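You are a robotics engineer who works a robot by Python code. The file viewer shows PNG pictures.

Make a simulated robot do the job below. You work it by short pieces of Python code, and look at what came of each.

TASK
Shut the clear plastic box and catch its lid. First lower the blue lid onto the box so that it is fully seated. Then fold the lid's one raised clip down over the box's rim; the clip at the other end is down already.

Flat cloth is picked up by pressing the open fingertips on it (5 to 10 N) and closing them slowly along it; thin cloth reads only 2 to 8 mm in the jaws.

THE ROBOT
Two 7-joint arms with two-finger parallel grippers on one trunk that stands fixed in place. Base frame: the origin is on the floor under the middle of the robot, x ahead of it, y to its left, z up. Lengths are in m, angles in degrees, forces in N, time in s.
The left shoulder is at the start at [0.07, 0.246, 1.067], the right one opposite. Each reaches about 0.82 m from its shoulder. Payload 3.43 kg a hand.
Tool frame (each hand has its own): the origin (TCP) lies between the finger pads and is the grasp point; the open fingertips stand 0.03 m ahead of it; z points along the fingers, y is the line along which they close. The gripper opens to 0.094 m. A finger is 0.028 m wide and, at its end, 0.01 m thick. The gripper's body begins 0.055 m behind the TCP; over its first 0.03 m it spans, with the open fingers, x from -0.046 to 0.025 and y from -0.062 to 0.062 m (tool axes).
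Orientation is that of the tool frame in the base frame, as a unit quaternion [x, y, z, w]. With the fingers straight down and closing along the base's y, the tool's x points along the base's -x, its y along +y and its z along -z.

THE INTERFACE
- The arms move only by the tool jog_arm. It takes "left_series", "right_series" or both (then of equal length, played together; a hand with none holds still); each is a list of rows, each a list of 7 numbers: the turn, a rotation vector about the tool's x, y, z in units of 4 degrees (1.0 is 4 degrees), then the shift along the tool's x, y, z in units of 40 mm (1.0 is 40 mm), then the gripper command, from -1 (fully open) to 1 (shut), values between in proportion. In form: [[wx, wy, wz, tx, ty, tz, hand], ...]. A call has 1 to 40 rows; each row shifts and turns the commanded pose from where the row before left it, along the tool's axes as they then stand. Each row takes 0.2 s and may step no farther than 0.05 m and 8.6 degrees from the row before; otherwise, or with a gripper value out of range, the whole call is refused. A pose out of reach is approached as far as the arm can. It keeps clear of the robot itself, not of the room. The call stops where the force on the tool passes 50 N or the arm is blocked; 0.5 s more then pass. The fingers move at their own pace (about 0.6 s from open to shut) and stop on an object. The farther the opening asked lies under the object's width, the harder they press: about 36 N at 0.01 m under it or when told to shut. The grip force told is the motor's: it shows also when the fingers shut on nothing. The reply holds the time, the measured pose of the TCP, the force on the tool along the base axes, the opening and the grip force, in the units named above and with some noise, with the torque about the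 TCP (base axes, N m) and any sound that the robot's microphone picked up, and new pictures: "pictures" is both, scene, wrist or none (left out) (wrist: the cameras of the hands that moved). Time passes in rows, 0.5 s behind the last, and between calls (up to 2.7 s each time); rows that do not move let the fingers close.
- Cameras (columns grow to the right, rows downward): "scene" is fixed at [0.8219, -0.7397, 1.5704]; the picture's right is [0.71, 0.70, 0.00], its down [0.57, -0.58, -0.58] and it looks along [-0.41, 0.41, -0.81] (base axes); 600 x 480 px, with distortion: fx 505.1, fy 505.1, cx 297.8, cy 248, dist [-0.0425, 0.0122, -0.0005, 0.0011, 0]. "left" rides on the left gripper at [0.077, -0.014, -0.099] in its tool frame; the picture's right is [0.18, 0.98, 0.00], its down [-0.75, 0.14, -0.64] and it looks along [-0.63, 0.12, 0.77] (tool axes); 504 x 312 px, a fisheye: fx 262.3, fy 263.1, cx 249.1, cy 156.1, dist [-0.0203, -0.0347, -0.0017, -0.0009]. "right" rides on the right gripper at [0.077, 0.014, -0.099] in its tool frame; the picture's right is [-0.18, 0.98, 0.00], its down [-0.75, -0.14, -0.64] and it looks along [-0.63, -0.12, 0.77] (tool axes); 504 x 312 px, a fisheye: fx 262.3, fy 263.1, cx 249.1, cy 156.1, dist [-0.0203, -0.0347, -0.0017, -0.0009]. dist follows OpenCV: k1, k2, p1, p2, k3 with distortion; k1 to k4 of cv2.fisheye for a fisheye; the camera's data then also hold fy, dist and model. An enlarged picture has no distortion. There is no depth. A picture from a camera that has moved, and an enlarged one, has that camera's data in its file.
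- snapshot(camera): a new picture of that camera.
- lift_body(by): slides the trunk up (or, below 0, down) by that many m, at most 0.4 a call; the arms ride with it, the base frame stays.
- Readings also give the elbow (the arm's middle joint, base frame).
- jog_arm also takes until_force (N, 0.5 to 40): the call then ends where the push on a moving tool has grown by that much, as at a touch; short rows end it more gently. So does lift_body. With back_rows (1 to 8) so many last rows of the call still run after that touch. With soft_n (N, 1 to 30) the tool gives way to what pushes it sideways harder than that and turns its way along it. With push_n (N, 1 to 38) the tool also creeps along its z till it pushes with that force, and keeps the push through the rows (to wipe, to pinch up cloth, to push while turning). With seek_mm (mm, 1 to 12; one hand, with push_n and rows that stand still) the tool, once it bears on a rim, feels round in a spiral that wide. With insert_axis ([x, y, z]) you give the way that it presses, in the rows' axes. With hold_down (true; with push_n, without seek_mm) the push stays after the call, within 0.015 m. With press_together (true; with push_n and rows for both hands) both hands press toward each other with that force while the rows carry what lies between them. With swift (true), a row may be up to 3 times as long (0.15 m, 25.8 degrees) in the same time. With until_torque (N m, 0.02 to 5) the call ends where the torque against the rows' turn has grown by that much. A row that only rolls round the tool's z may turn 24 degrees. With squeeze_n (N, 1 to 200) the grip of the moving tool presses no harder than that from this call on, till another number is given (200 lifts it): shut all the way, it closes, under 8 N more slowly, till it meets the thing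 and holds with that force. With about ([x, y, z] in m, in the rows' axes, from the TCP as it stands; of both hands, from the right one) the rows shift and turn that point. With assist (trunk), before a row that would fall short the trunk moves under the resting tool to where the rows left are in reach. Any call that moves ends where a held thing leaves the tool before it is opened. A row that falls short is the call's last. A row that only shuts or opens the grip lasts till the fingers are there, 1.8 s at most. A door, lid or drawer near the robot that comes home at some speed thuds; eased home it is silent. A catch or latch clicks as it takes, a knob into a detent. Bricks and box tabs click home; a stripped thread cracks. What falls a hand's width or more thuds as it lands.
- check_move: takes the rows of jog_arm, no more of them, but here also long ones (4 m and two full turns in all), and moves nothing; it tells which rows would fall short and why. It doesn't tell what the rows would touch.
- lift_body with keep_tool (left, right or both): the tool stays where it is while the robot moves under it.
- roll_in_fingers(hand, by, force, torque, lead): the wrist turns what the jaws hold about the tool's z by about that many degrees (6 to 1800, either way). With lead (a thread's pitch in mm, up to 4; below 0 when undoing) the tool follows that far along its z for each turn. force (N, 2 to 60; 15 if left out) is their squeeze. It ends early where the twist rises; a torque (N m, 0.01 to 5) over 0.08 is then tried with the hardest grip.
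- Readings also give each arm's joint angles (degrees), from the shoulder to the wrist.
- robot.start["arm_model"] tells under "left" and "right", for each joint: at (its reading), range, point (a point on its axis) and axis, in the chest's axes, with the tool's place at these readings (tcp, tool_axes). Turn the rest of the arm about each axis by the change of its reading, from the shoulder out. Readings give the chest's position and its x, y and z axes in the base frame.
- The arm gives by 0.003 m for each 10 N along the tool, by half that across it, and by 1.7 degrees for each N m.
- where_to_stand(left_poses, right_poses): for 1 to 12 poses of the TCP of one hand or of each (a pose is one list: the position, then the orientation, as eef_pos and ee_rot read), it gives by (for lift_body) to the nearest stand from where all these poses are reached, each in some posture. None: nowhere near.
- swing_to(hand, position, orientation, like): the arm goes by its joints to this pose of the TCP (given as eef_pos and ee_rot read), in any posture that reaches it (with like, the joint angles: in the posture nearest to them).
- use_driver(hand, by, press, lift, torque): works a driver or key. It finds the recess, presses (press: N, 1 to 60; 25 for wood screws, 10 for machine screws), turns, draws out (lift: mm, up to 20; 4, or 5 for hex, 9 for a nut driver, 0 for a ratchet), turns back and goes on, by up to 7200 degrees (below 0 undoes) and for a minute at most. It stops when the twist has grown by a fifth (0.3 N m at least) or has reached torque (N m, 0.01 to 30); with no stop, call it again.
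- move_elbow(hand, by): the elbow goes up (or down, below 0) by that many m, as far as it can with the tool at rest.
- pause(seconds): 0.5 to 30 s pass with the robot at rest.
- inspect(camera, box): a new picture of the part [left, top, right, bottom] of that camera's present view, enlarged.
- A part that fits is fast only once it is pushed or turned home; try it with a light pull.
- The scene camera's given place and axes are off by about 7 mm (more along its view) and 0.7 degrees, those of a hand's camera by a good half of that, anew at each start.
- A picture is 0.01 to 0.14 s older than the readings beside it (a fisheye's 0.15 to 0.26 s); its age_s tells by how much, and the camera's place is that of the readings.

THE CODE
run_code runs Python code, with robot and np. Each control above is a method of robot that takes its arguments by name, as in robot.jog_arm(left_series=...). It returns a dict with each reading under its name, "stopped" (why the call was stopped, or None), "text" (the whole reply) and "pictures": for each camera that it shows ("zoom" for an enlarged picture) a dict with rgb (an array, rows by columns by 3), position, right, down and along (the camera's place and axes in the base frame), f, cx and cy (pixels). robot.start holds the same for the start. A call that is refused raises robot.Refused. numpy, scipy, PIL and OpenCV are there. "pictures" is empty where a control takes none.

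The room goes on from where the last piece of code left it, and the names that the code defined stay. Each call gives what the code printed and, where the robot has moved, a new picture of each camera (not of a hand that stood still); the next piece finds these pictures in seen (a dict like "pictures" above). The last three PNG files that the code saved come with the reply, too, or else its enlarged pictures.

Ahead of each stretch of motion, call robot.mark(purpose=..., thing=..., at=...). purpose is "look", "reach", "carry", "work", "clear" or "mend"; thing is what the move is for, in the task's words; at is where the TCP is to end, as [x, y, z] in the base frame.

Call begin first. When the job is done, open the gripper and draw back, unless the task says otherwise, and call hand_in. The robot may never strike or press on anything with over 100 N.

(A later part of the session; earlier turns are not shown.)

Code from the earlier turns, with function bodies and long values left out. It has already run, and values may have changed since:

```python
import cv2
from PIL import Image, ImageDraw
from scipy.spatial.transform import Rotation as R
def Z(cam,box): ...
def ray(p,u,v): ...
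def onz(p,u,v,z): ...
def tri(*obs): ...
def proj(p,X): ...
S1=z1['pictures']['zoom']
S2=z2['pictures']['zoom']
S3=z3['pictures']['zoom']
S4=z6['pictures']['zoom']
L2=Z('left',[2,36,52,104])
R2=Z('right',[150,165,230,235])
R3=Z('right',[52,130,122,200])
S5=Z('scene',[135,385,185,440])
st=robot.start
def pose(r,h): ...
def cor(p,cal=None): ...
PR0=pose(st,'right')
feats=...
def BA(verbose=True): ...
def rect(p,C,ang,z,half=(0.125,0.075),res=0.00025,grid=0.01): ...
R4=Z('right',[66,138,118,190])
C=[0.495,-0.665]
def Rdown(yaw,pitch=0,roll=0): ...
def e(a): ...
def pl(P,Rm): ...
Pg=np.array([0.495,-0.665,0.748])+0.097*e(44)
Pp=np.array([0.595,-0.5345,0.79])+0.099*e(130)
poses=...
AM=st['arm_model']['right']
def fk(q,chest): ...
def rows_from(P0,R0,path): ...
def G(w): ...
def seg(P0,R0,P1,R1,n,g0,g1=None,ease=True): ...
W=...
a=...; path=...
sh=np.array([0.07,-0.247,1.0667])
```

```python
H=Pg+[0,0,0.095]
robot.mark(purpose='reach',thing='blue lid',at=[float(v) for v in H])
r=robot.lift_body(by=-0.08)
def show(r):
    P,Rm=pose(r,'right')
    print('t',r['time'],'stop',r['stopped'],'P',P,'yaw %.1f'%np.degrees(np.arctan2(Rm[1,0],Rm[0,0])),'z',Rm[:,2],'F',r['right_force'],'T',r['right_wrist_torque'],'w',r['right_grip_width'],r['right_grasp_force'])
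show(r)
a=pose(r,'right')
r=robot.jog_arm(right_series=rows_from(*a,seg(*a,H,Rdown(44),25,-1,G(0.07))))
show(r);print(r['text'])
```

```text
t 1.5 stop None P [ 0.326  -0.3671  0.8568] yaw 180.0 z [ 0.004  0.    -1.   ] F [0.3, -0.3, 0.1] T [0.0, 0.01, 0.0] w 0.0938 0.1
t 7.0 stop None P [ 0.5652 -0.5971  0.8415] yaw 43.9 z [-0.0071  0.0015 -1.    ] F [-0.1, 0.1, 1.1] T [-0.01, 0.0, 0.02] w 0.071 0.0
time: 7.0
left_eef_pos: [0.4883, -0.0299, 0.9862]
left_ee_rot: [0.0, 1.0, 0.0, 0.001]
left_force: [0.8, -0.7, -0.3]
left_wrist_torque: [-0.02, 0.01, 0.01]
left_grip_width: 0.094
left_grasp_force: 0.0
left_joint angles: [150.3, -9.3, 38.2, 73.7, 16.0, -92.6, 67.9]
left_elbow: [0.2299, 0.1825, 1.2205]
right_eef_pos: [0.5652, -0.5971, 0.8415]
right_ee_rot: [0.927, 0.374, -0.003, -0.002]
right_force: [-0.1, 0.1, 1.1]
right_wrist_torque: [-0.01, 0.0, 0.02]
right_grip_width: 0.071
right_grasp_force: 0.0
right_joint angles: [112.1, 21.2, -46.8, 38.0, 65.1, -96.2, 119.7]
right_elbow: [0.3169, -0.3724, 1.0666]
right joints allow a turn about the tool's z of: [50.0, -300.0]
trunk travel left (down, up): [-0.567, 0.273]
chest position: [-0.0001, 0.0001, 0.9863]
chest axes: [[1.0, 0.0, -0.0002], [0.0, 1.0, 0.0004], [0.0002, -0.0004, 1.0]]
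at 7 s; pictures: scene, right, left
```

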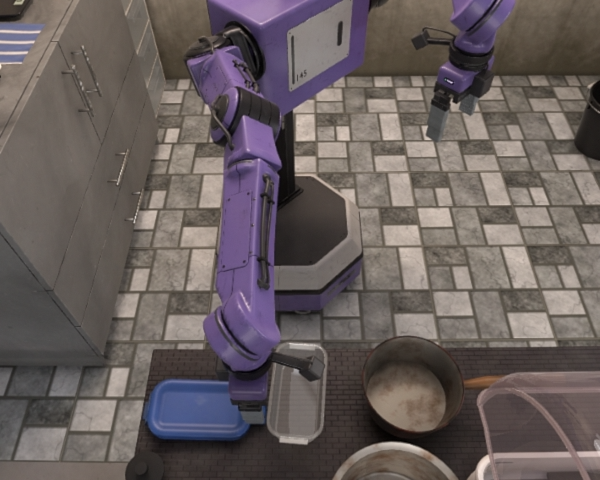

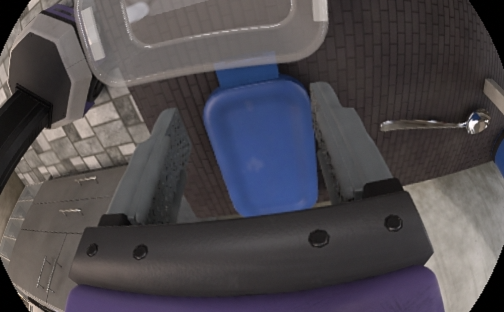

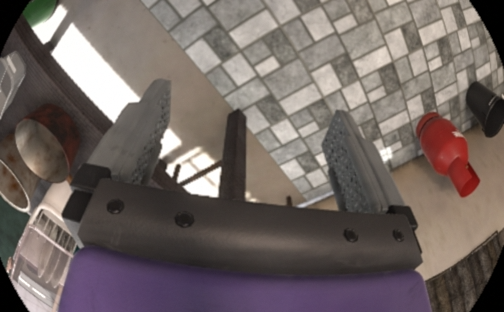

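```python
def Z(cam,box):
    p=robot.inspect(camera=cam,box=box)['pictures']['zoom'];p['cam']=cam;return p
PH=pose(r,'right')
H1=Z('right',[190,40,330,150]);H2=Z('right',[60,0,350,230]);HS=Z('scene',[215,365,295,440])
Image.fromarray(H1['rgb']).resize((1008,1008),Image.BICUBIC).save('a.png')
Image.fromarray(H2['rgb']).resize((1008,1008),Image.BICUBIC).save('b.png')
Image.fromarray(HS['rgb']).save('c.png')
```

```text
at 7 s; pictures: a.png, b.png, c.png
```

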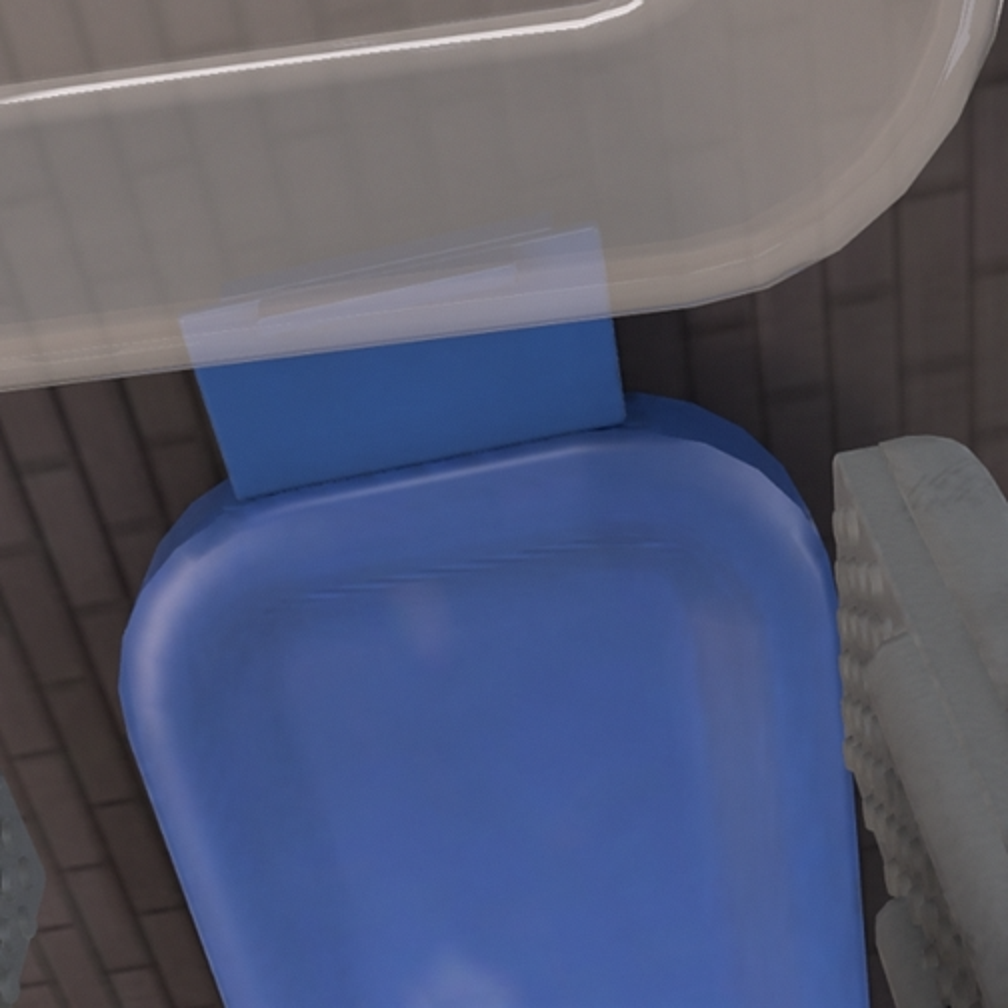

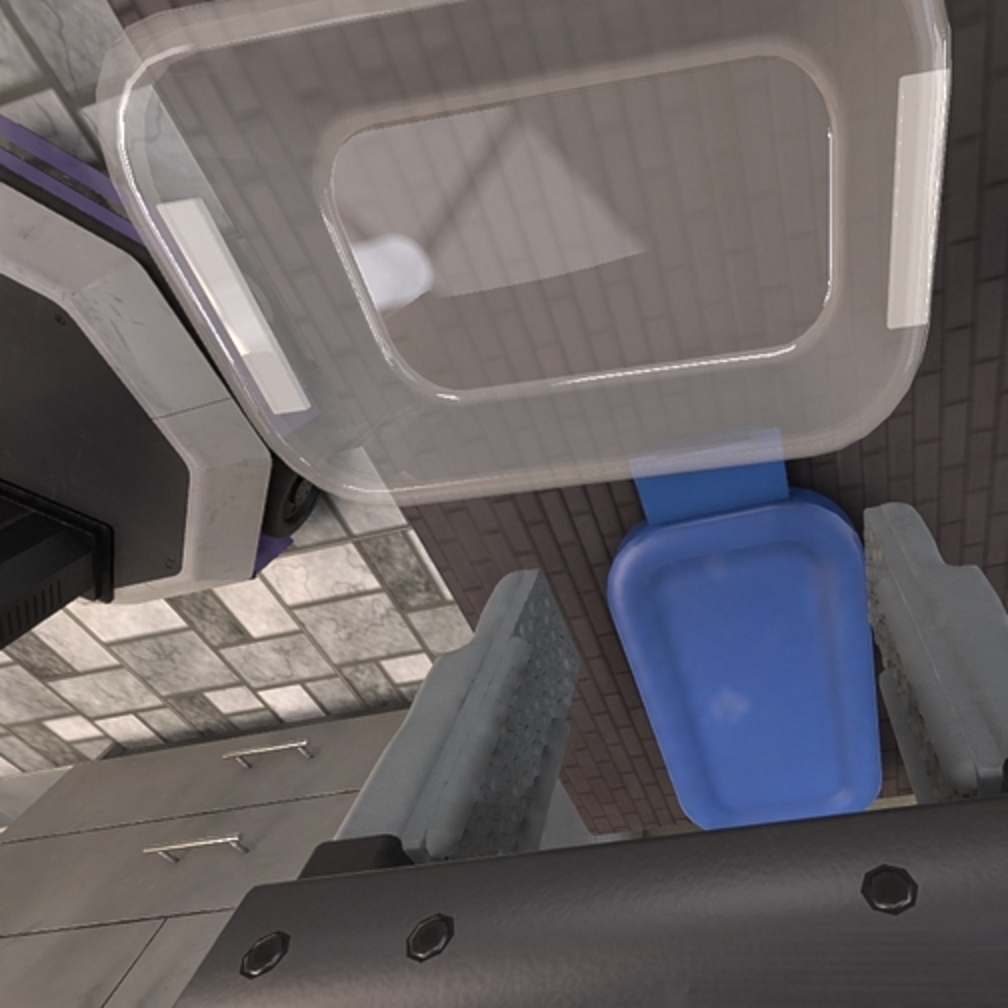

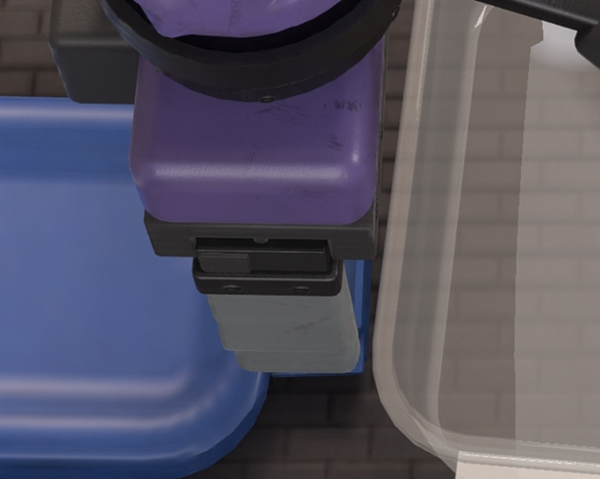

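```python
feats['hA']=[(S4,238,118),(H1,237/2,499/2)];feats['hB']=[(S4,225,349),(H1,625/2,421/2)]
feats['oA']=[(S4,347,115),(H1,181/2,321/2)];feats['oB']=[(S4,339,346),(H1,598/2,229/2)]
feats['lfR'].append((H2,157/2,205/2));feats['lfL'].append((H2,275/2,415/2))
feats['lnR'].append((H2,950/2,70/2));feats['lnL'].append((H2,928/2,325/2))
feats['smudge']=[(S2,284,196),(H2,728/2,705/2)]
PT=BA()
Cl=np.array([0.495,-0.665,0])
for k in ('hA','hB','oA','oB','topa','topb','smudge'): print(k,(PT[k]-Cl)@e(44),(PT[k]-Cl)@e(134),PT[k][2])
P,Rm=PH
print('finger in scene',proj(cor(HS),P+np.array([[sx*.014,.0355+.008,.029] for sx in(-1,1)])@Rm.T))
Cg=Cl+0.08*e(44)
Image.fromarray(np.concatenate([rect(S1,Cg,44,0.735,(0.075,0.075),0.00025),rect(H2,Cg,44,0.735,(0.075,0.075),0.00025)],1)).save('a.png')
Image.fromarray(np.concatenate([rect(S3,[0.595,-0.5345],130,0.778),rect(H2,[0.595,-0.5345],130,0.778)],0)).save('b.png')
```

```text
{'scene': array([-0.0053, -0.0058, -0.0024,  0.009 , -0.0149,  0.0019]), 'right': array([ 0.0013, -0.0016,  0.0059, -0.0023, -0.0033,  0.0094]), 'left': array([ 0.0007,  0.0006,  0.0011, -0.0008, -0.0007, -0.0065])} [-0.0004  0.0009 -0.0004] 9.957871536004909
corner [ 0.3366 -0.6578  0.7158] [[0.3, 0.1], [-0.3, -0.1]]
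knob [ 0.5071 -0.794   0.7504] [[-0.1, -0.0], [0.1, 0.0]]
lfL [ 0.5246 -0.4851  0.7637] [[-0.3, -0.3], [-1.3, 0.1], [0.8, 0.4], [-0.2, -0.3]]
lfR [ 0.558  -0.4568  0.7632] [[0.9, 0.5], [0.9, 0.6], [0.3, 0.2], [0.0, 1.2]]
lnL [ 0.6337 -0.6152  0.7658] [[-0.5, -0.3], [0.2, -0.2], [0.3, -0.4]]
lnR [ 0.6669 -0.5868  0.7655] [[-0.1, 0.8], [-1.6, -0.5], [-0.9, -0.5]]
taba [ 0.4124 -0.7266  0.724 ] [[-0.7, -0.2], [0.7, 0.2]]
tabb [ 0.4335 -0.7474  0.724 ] [[-0.8, -0.2], [0.8, 0.3]]
topa [ 0.4141 -0.7107  0.7434] [[0.4, 0.1], [-0.4, -0.1]]
topb [ 0.4491 -0.746   0.7437] [[1.4, 0.4], [-1.5, -0.5]]
hA [ 0.5365 -0.5891  0.7333] [[0.1, 0.3], [-0.2, 0.1]]
hB [ 0.5715 -0.6241  0.7335] [[-0.1, -0.1], [0.1, -0.1]]
oA [ 0.5537 -0.5724  0.7358] [[0.3, 0.5], [-0.3, 0.3]]
oB [ 0.5886 -0.6072  0.7357] [[-0.4, -0.3], [0.2, -0.3]]
smudge [ 0.4831 -0.6579  0.737 ] [[-0.0, -0.1], [0.2, -0.1]]
hA 0.08261119411390284 0.025757838042589937 0.7333017410664231
hB 0.08344610512179337 -0.02377461263196066 0.7335432461050537
oA 0.10655519853990154 0.025799386670726326 0.7357820580352877
oB 0.10748240120239783 -0.023403199512305278 0.7356908748545782
topa -0.08993169699314389 0.023361687241385664 0.743426968418496
topb -0.08935263226415845 -0.026385291360269614 0.7437051255223005
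smudge -0.0035804526179345885 0.013393015601002497 0.7369854996684142
finger in scene [[235.8493 355.5377]
 [353.0097 357.5291]]
at 7 s; pictures: a.png, b.png
```

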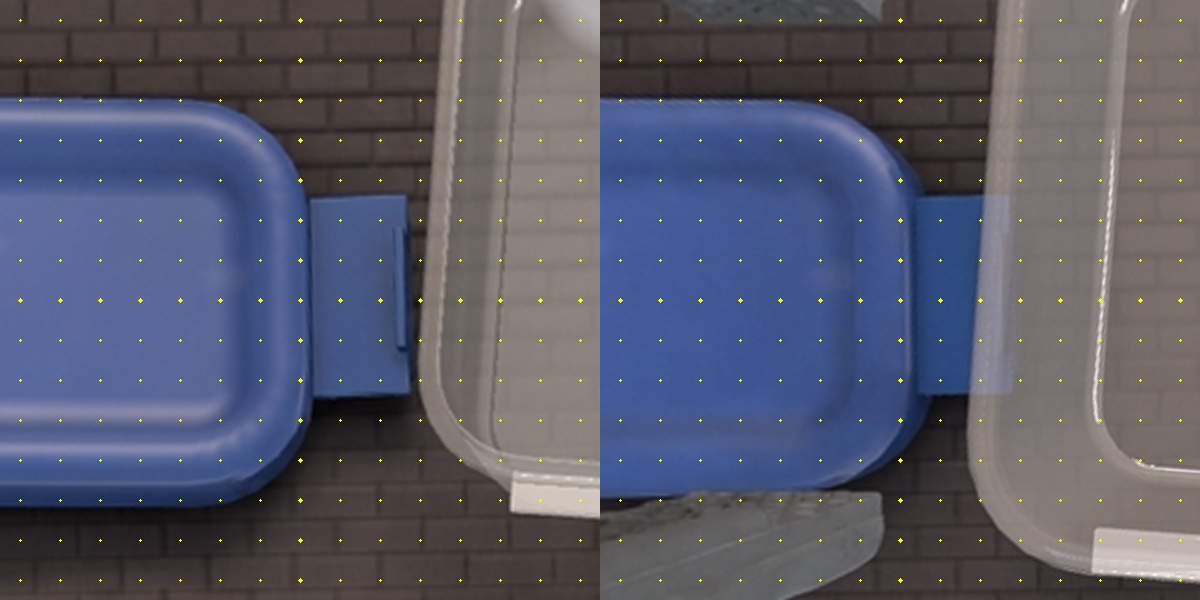

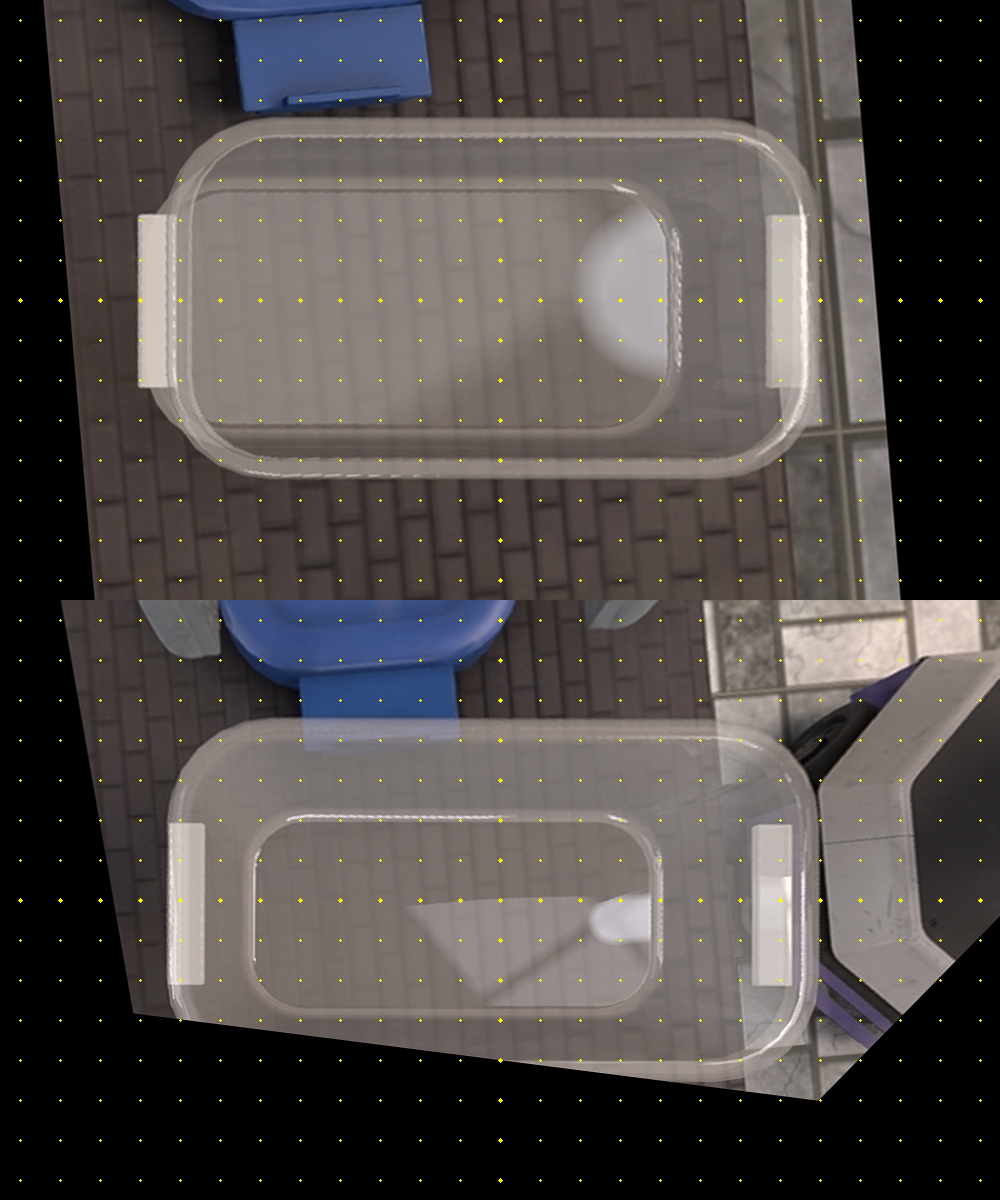

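```python
Pg=Cl+0.0945*e(44)+0.0012*e(134)+[0,0,0.7485];Rg=Rdown(44.9)
robot.mark(purpose='reach',thing='blue lid',at=[float(v) for v in Pg])
a=pose(r,'right')
r=robot.jog_arm(right_series=rows_from(*a,seg(*a,Pg+[0,0,0.07],Rg,4,G(0.07),G(0.082),ease=False)+seg(Pg+[0,0,0.07],Rg,Pg+[0,0,0.025],Rg,6,G(0.082),ease=False)))
show(r)
G1=Z('right',[140,50,370,190])
P,Rm=pose(r,'right');print((P-Cl)@e(44),(P-Cl)@e(134))
im=cv2.resize(G1['rgb'],None,fx=2,fy=2,interpolation=cv2.INTER_CUBIC)
for k in('hA','hB','oA','oB'):
    u,v=proj(cor(G1),PT[k])[0]*2;cv2.circle(im,(int(u),int(v)),3,(255,0,0),-1)
Image.fromarray(im).save('a.png')
```

```text
t 9.5 stop None P [ 0.5625 -0.5982  0.7745] yaw 44.8 z [ 0.0082  0.0012 -1.    ] F [-0.2, -0.2, -0.2] T [-0.02, -0.01, -0.01] w 0.082 0.2
0.09495861566952003 0.0011624586566396275
at 9 s; pictures: scene, right, a.png
```

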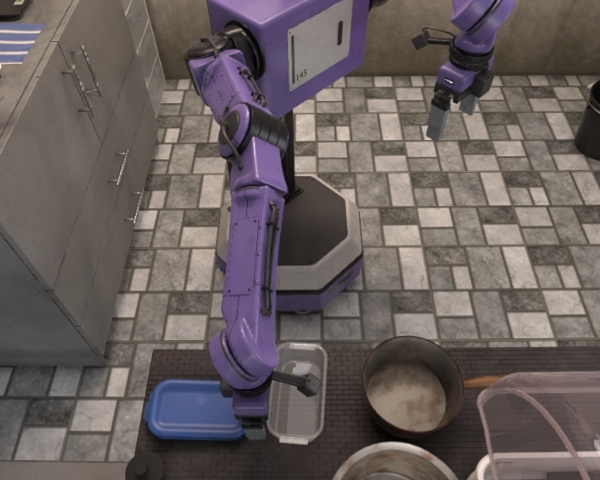

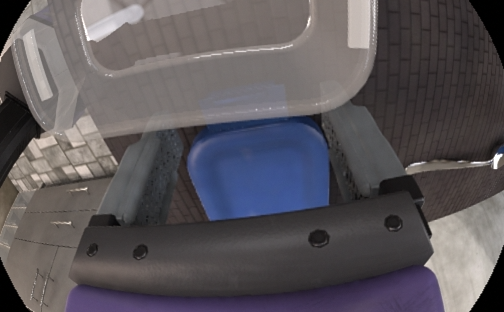

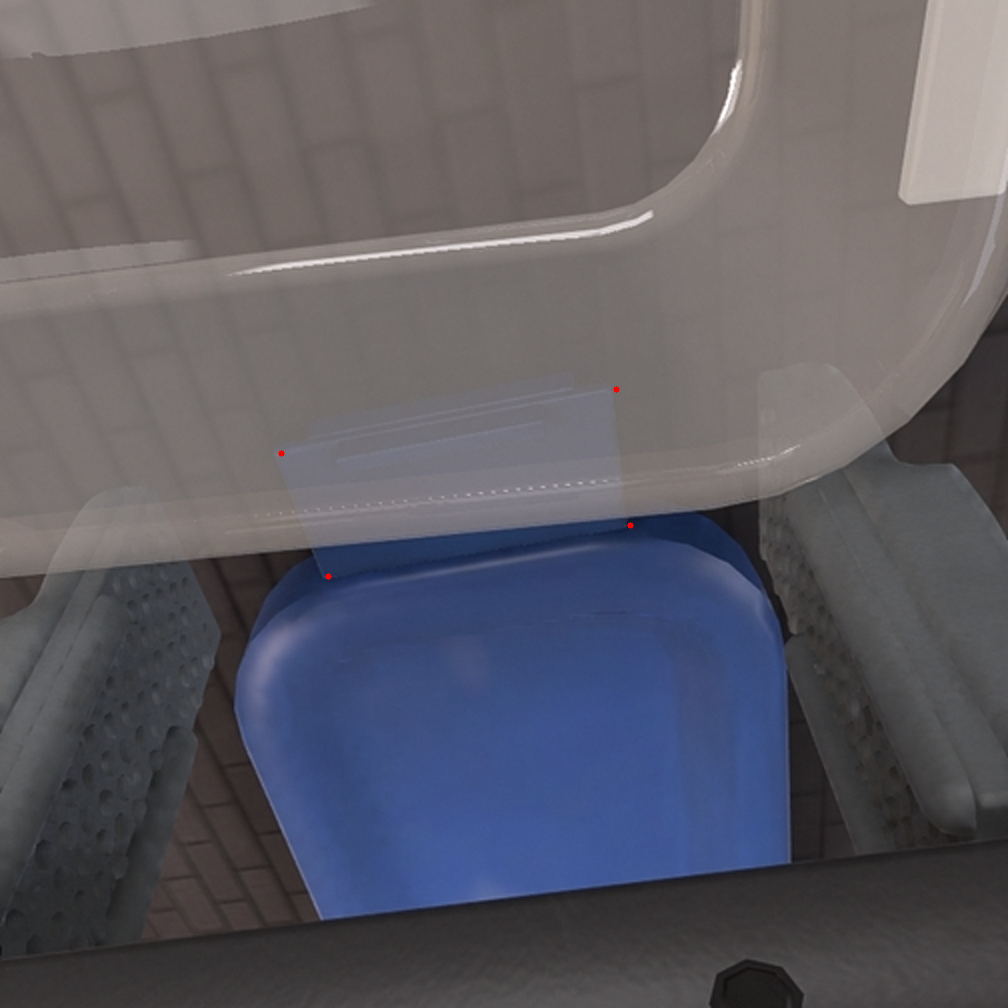

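```python
a=pose(r,'right')
r=robot.jog_arm(right_series=rows_from(*a,seg(*a,Pg,Rg,6,G(0.082),ease=False)),until_force=4)
show(r)
if r['stopped'] is None:
    r=robot.jog_arm(right_series=[[0,0,0,0,0,0,G(w)] for w in (0.074,0.066,0.060,0.054,0.048,0.040,0.030,0.030)],squeeze_n=20)
    show(r)
G2=Z('right',[160,70,350,200]);GS=Z('scene',[135,335,335,460])
print(r['text'])
```

```text
t 11.7 stop stopped in row 6 (right hand): the force on the tool changed by as much as was asked; the commanded pose now lies on the row's line, as far along as the tool got P [ 0.5633 -0.5993  0.7493] yaw 44.8 z [-0.0011 -0.0026 -1.    ] F [-0.2, 0.0, 0.4] T [-0.01, -0.01, 0.0] w 0.082 0.1
time: 11.7
left_eef_pos: [0.4882, -0.0297, 0.9861]
left_ee_rot: [0.0, 1.0, 0.0, 0.001]
left_force: [-0.7, 0.0, -1.7]
left_wrist_torque: [0.02, -0.02, 0.03]
left_grip_width: 0.094
left_grasp_force: 0.2
left_joint angles: [150.3, -9.3, 38.2, 73.8, 15.9, -92.4, 67.8]
left_elbow: [0.2302, 0.1824, 1.221]
right_eef_pos: [0.5633, -0.5993, 0.7493]
right_ee_rot: [0.924, 0.381, -0.001, 0.001]
right_force: [-0.2, 0.0, 0.4]
right_wrist_torque: [-0.01, -0.01, 0.0]
right_grip_width: 0.082
right_grasp_force: 0.1
right_joint angles: [102.6, 21.2, -46.0, 39.8, 67.5, -85.1, 111.7]
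right_elbow: [0.3258, -0.3728, 1.0236]
right joints allow a turn about the tool's z of: [60.0, -290.0]
trunk travel left (down, up): [-0.568, 0.272]
chest position: [-0.0001, 0.0, 0.9878]
chest axes: [[1.0, 0.0, -0.0001], [0.0, 1.0, 0.0002], [0.0001, -0.0002, 1.0]]
stopped in row 6 (right hand): the force on the tool changed by as much as was asked; the commanded pose now lies on the row's line, as far along as the tool got
at 12 s; pictures: scene, right, 043_zoom.png, 044_zoom.png
```

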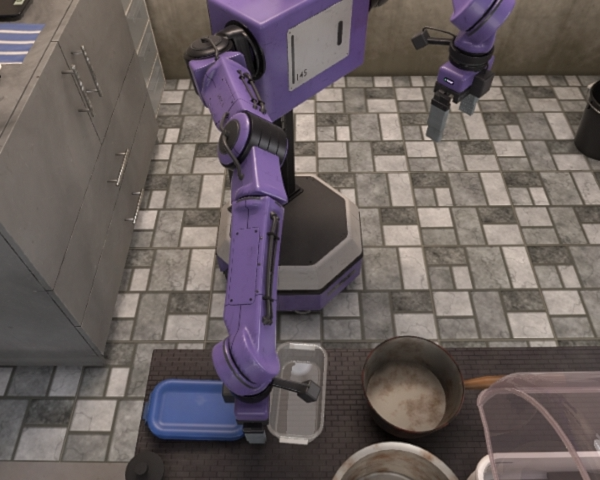

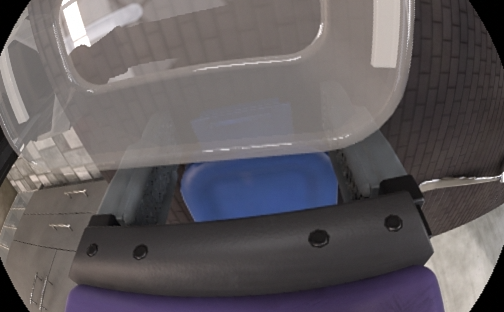

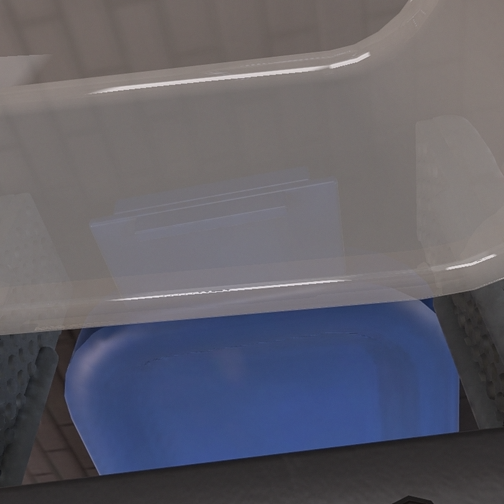

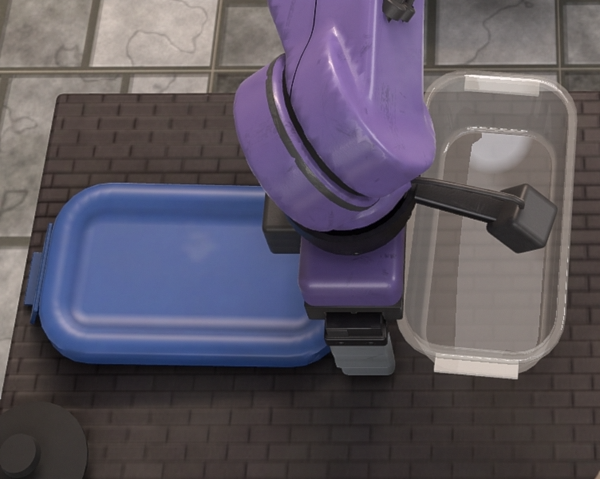

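```python
r=robot.jog_arm(right_series=[[0,0,0,0,0,-0.02 if w==0.074 else 0,G(w)] for w in (0.074,0.066,0.060,0.054,0.048,0.040,0.030)],squeeze_n=20)
show(r)
G3=Z('right',[160,70,350,200]);GS2=Z('scene',[135,335,335,460])
```

```text
t 13.7 stop None P [ 0.5635 -0.5998  0.7493] yaw 44.8 z [-0.0011 -0.0026 -1.    ] F [0.2, -0.2, 0.3] T [0.01, 0.03, 0.02] w 0.0491 17.4
at 14 s; pictures: scene, right, 047_zoom.png, 048_zoom.png
```

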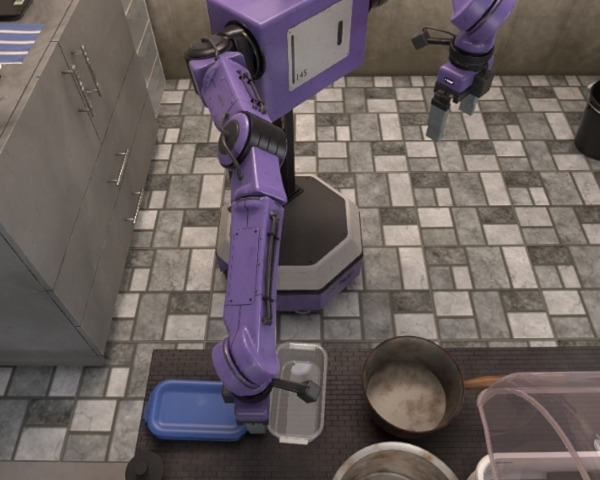

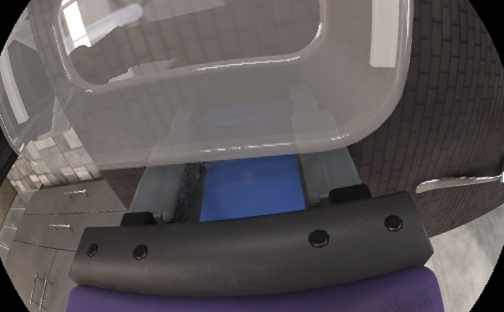

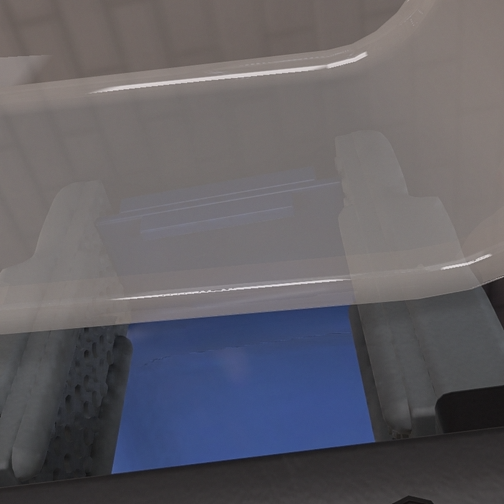

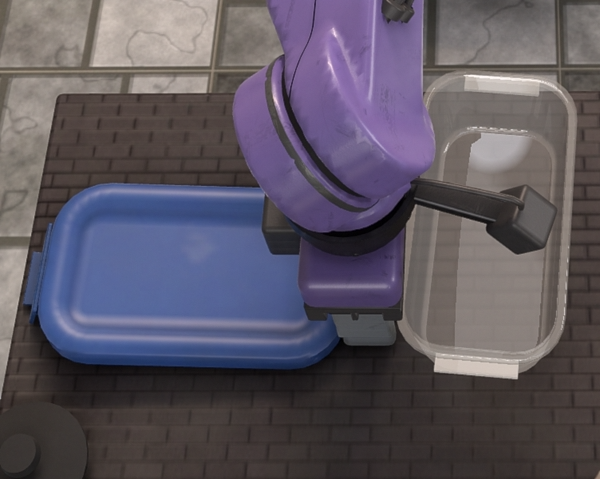

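```python
robot.mark(purpose='carry',thing='blue lid',at=[0.5335,-0.4615,0.797])
a=pose(r,'right');PG=a
r=robot.jog_arm(right_series=rows_from(*a,seg(*a,a[0]+[0,0,0.03],a[1],6,1)),squeeze_n=30)
show(r)
G4=Z('right',[160,70,350,200]);GS3=Z('scene',[135,335,335,460]);GL=Z('left',[0,20,60,120])
```

```text
t 15.4 stop None P [ 0.5613 -0.5987  0.7816] yaw 44.8 z [-0.0011 -0.0026 -1.    ] F [-0.2, 0.0, 0.2] T [0.01, -0.02, 0.0] w 0.0487 28.2
at 15 s; pictures: scene, right, 051_zoom.png, 052_zoom.png, 053_zoom.png
```

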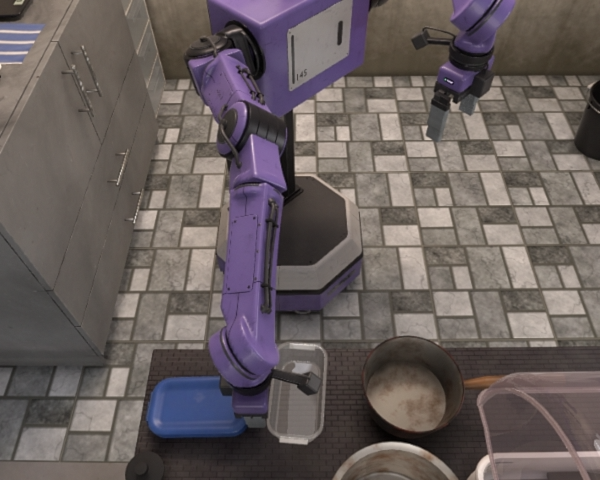

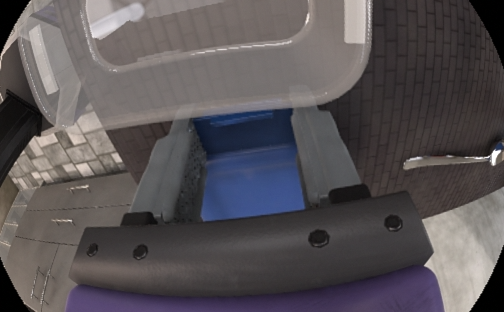

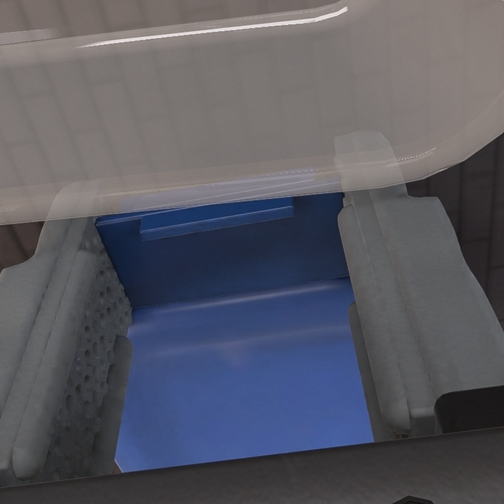

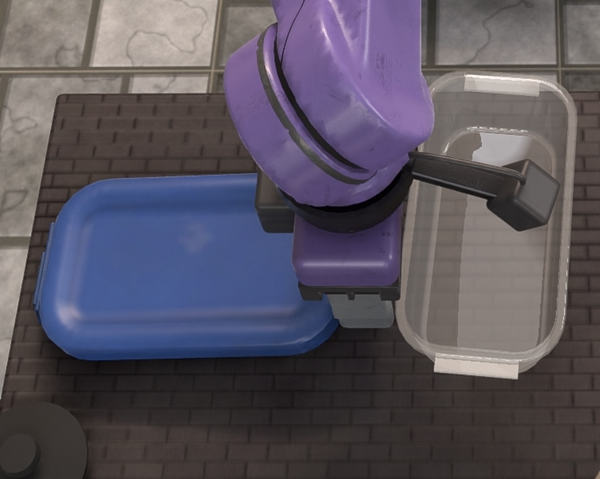

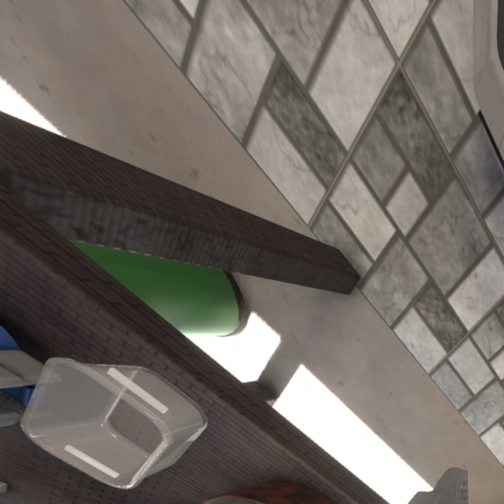

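```python
A1=Z('scene',[135,385,185,440]);A2=Z('scene',[220,395,280,445]);A3=Z('right',[185,105,315,185])
Image.fromarray(np.concatenate([S5['rgb'],A1['rgb']],1)).save('a.png')
Image.fromarray(A2['rgb']).save('b.png')
Image.fromarray(A3['rgb']).resize((1008,1008),Image.BICUBIC).save('c.png')
print(A1['f'],A1['cx'],A1['cy'],S5['f'],S5['cx'],S5['cy'])
```

```text
4292.5 1482.3 -1171.7 4292.5 1482.3 -1171.7
at 15 s; pictures: a.png, b.png, c.png
```

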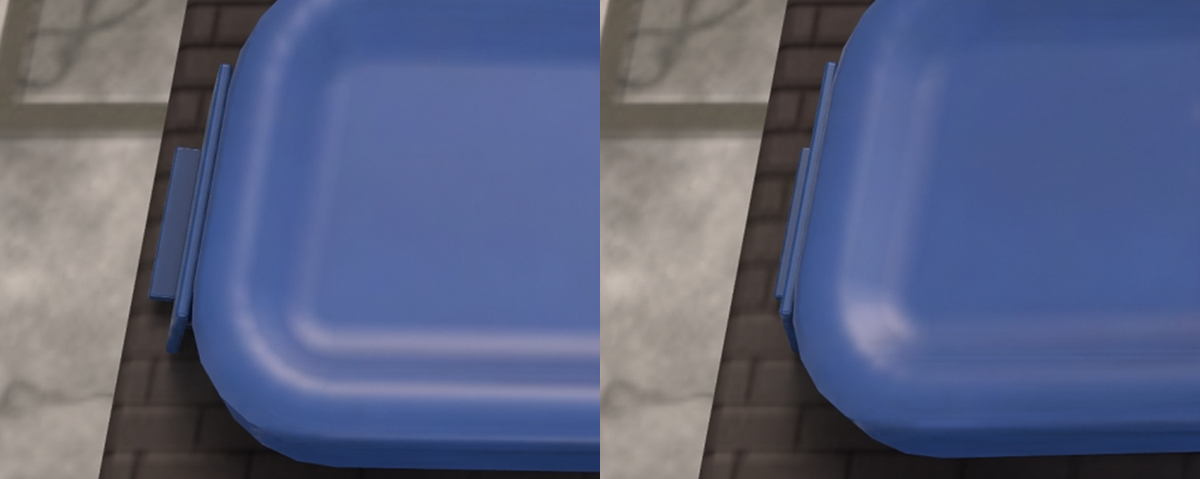

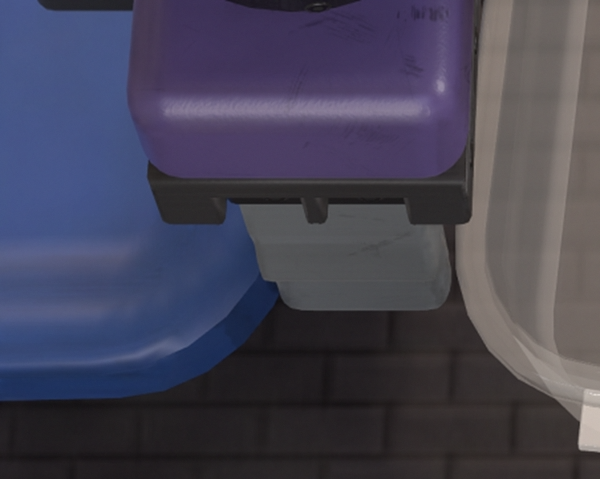

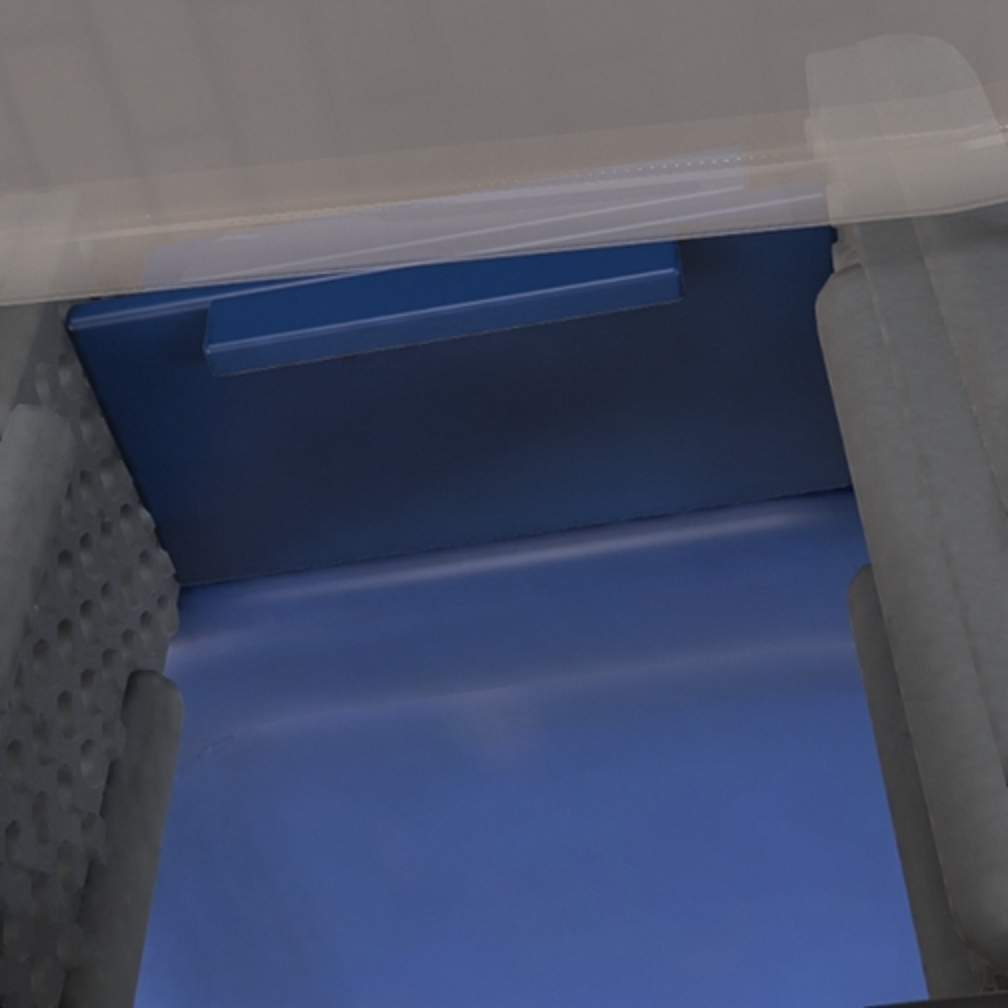

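```python
a=pose(r,'right')
r=robot.jog_arm(right_series=rows_from(*a,seg(*a,a[0]+[0,0,0.035],a[1],7,1)))
show(r)
B1=Z('scene',[135,385,185,440]);B2=Z('scene',[135,335,335,460]);B3=Z('right',[185,105,315,185])
Image.fromarray(np.concatenate([A1['rgb'],B1['rgb']],1)).save('a.png')
Image.fromarray(B2['rgb']).save('b.png')
Image.fromarray(B3['rgb']).resize((1008,1008),Image.BICUBIC).save('c.png')
```

```text
t 17.2 stop None P [ 0.5627 -0.5991  0.8148] yaw 44.8 z [-0.0011 -0.0026 -1.    ] F [0.4, 0.8, -0.3] T [0.02, -0.04, 0.01] w 0.0487 27.9
at 17 s; pictures: scene, right, a.png, b.png, c.png
```

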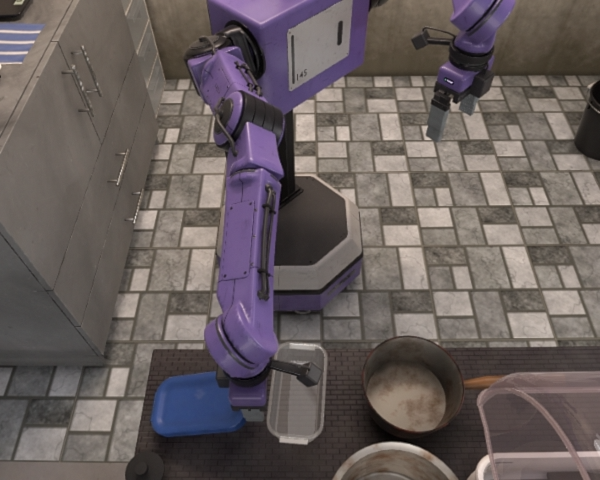

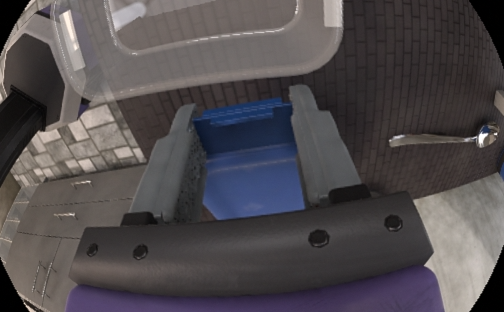

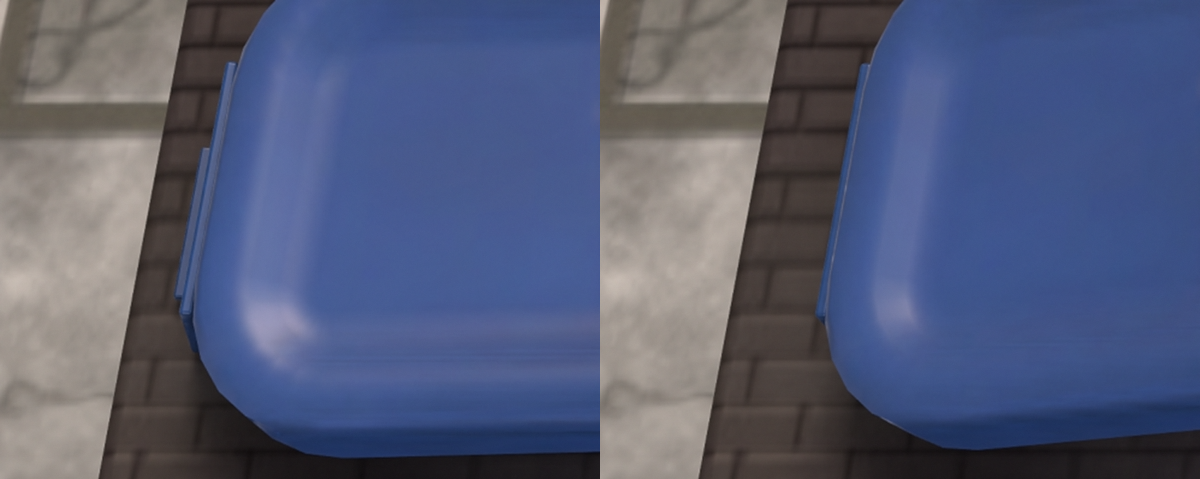

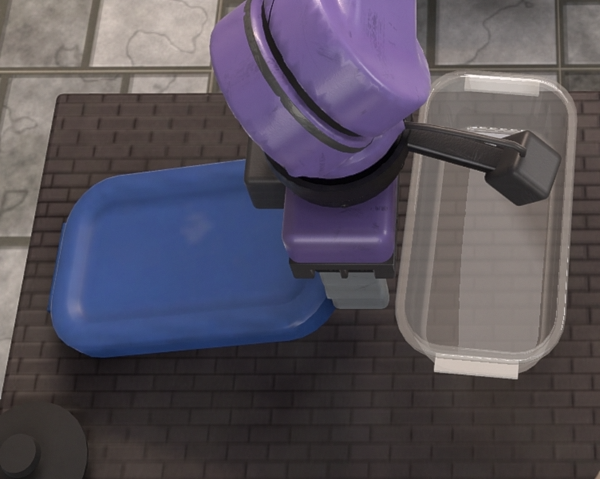

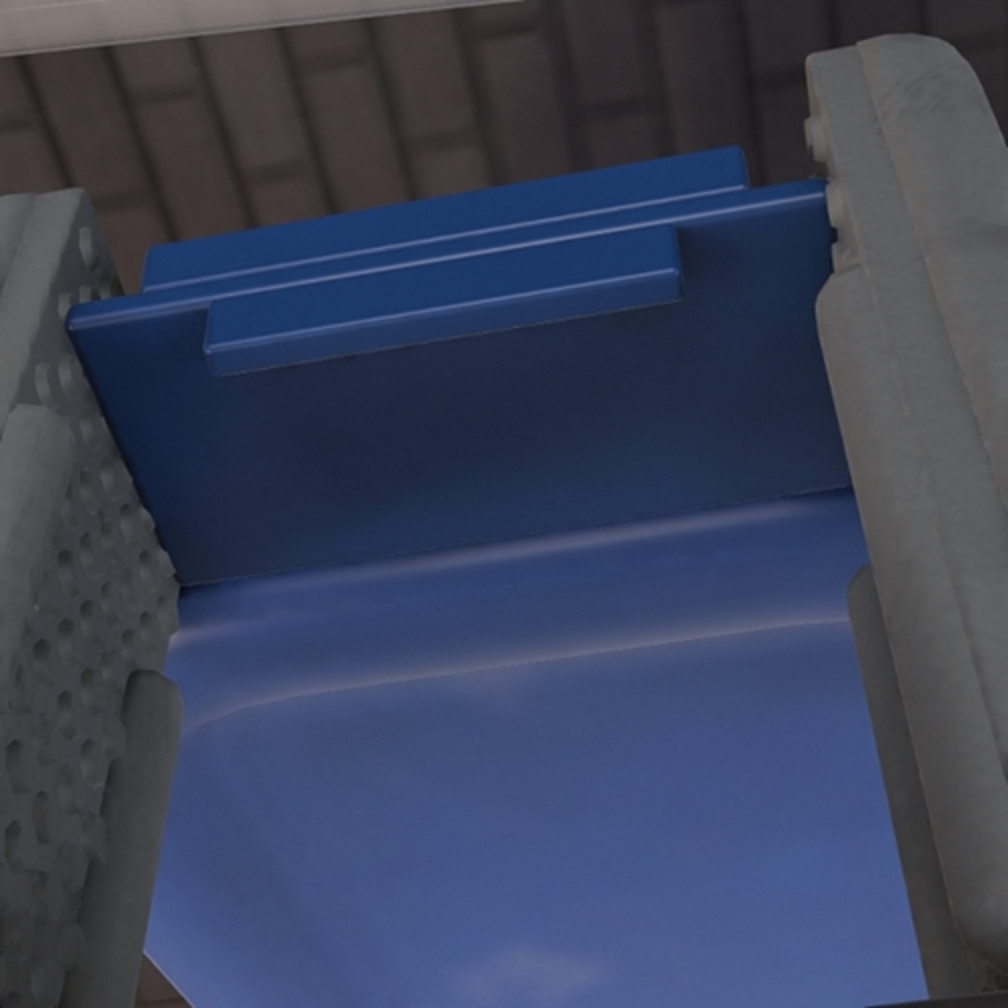

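```python
def onplane(p,u,v,X0,n):
    o,d=ray(cor(p),u,v);return o+d*((X0-o)@n)/(d@n)
P,Rm=pose(r,'right')
for nm,(u,v) in dict(hinge=(180,585),outer=(70,328),tipcorner=(82,188)).items():
    X=onplane(B3,u/2,v/2,P-0.0247*Rm[:,1],Rm[:,1]);print(nm,Rm.T@(X-P))
for p,u,v,Pt in ((S5,221,64,PG[0]),(A1,229,63,np.array([0.5613,-0.5987,0.7816])),(B1,263,64,P)):
    h=PT['hA']+Pt-PG[0]
    for z in (0.74,0.745,0.75,0.755):
        X=onz(cor(p),u,v,z);print(z,'len %.4f lat %.4f'%(np.linalg.norm(X-h),(X-h)@Rm[:,1]))
Ts=[]
for i in range(8):
    q=robot.snapshot(camera='scene');Ts.append(q.get('right_wrist_torque'))
print(Ts, q.keys())
C2=Z('scene',[215,385,275,435])
Image.fromarray(np.clip(C2['rgb']*1.7,0,255).astype(np.uint8)).resize((1200,958),Image.BICUBIC).save('a.png')
```

```text
hinge [-0.0108 -0.0247  0.0169]
outer [ 0.0128 -0.0247  0.0153]
tipcorner [ 0.0164 -0.0247  0.0276]
0.74 len 0.1739 lat -0.0013
0.745 len 0.1725 lat 0.0005
0.75 len 0.1714 lat 0.0023
0.755 len 0.1704 lat 0.0042
0.74 len 0.1733 lat 0.0008
0.745 len 0.1711 lat 0.0026
0.75 len 0.1690 lat 0.0044
0.755 len 0.1671 lat 0.0063
0.74 len 0.1754 lat -0.0003
0.745 len 0.1723 lat 0.0015
0.75 len 0.1694 lat 0.0033
0.755 len 0.1666 lat 0.0052
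[None, None, None, None, None, None, None, None] dict_keys(['stopped', 'text', 'taken', 'pictures'])
at 17 s; pictures: a.png
```

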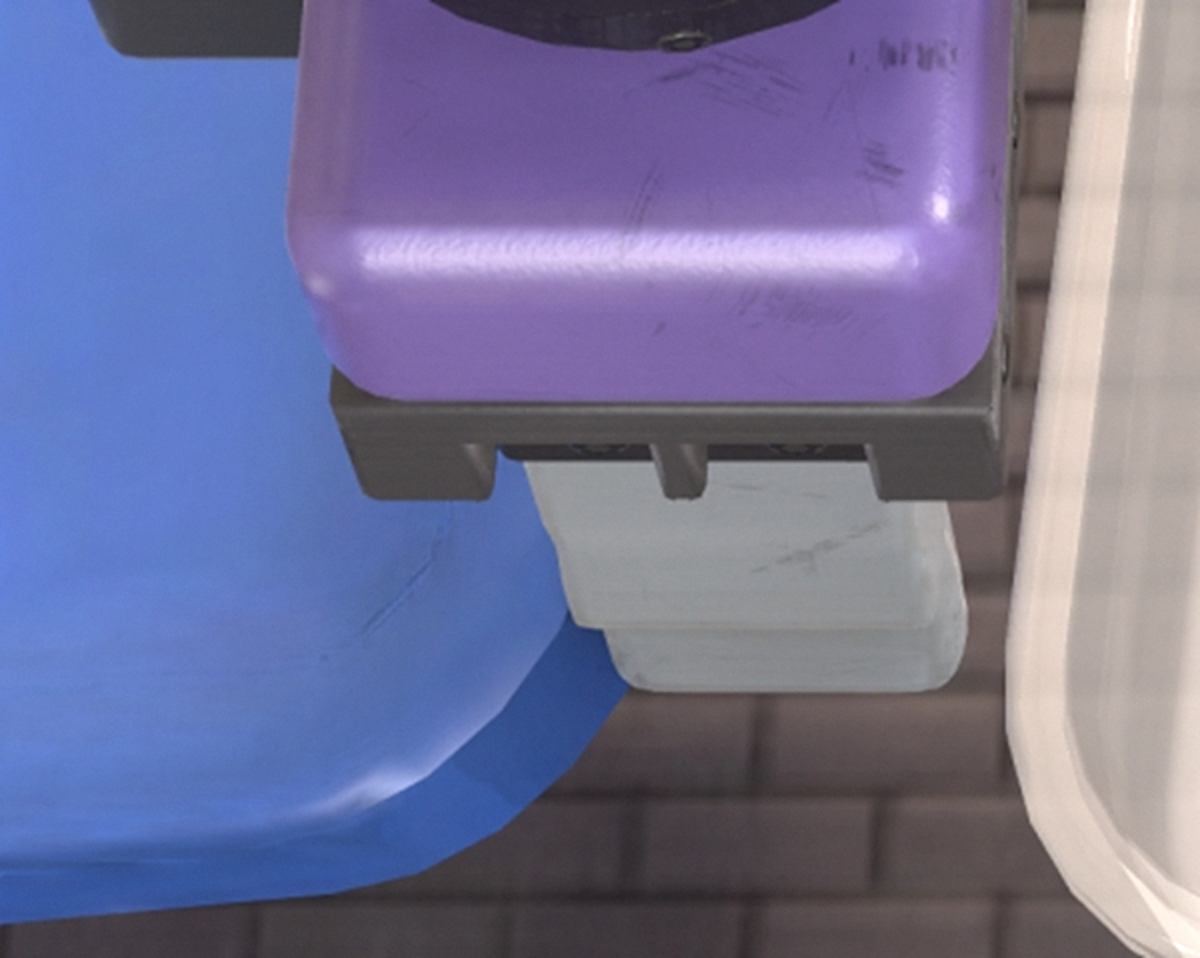

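```python
a=pose(r,'right')
r=robot.jog_arm(right_series=rows_from(*a,seg(*a,a[0]+[0,0,0.032],a[1],7,1)))
show(r)
D1=Z('scene',[135,385,185,440]);D2=Z('scene',[135,335,335,460]);D3=Z('right',[185,105,315,185])
Image.fromarray(np.concatenate([B1['rgb'],D1['rgb']],1)).save('a.png')
Image.fromarray(D2['rgb']).save('b.png')
Image.fromarray(np.concatenate([B3['rgb'],D3['rgb']],1)).save('c.png')
```

```text
t 19.0 stop None P [ 0.5629 -0.599   0.8468] yaw 44.8 z [-0.0018 -0.0008 -1.    ] F [0.4, 0.8, -0.3] T [0.02, -0.01, -0.02] w 0.0487 27.8
at 19 s; pictures: scene, right, a.png, b.png, c.png
```

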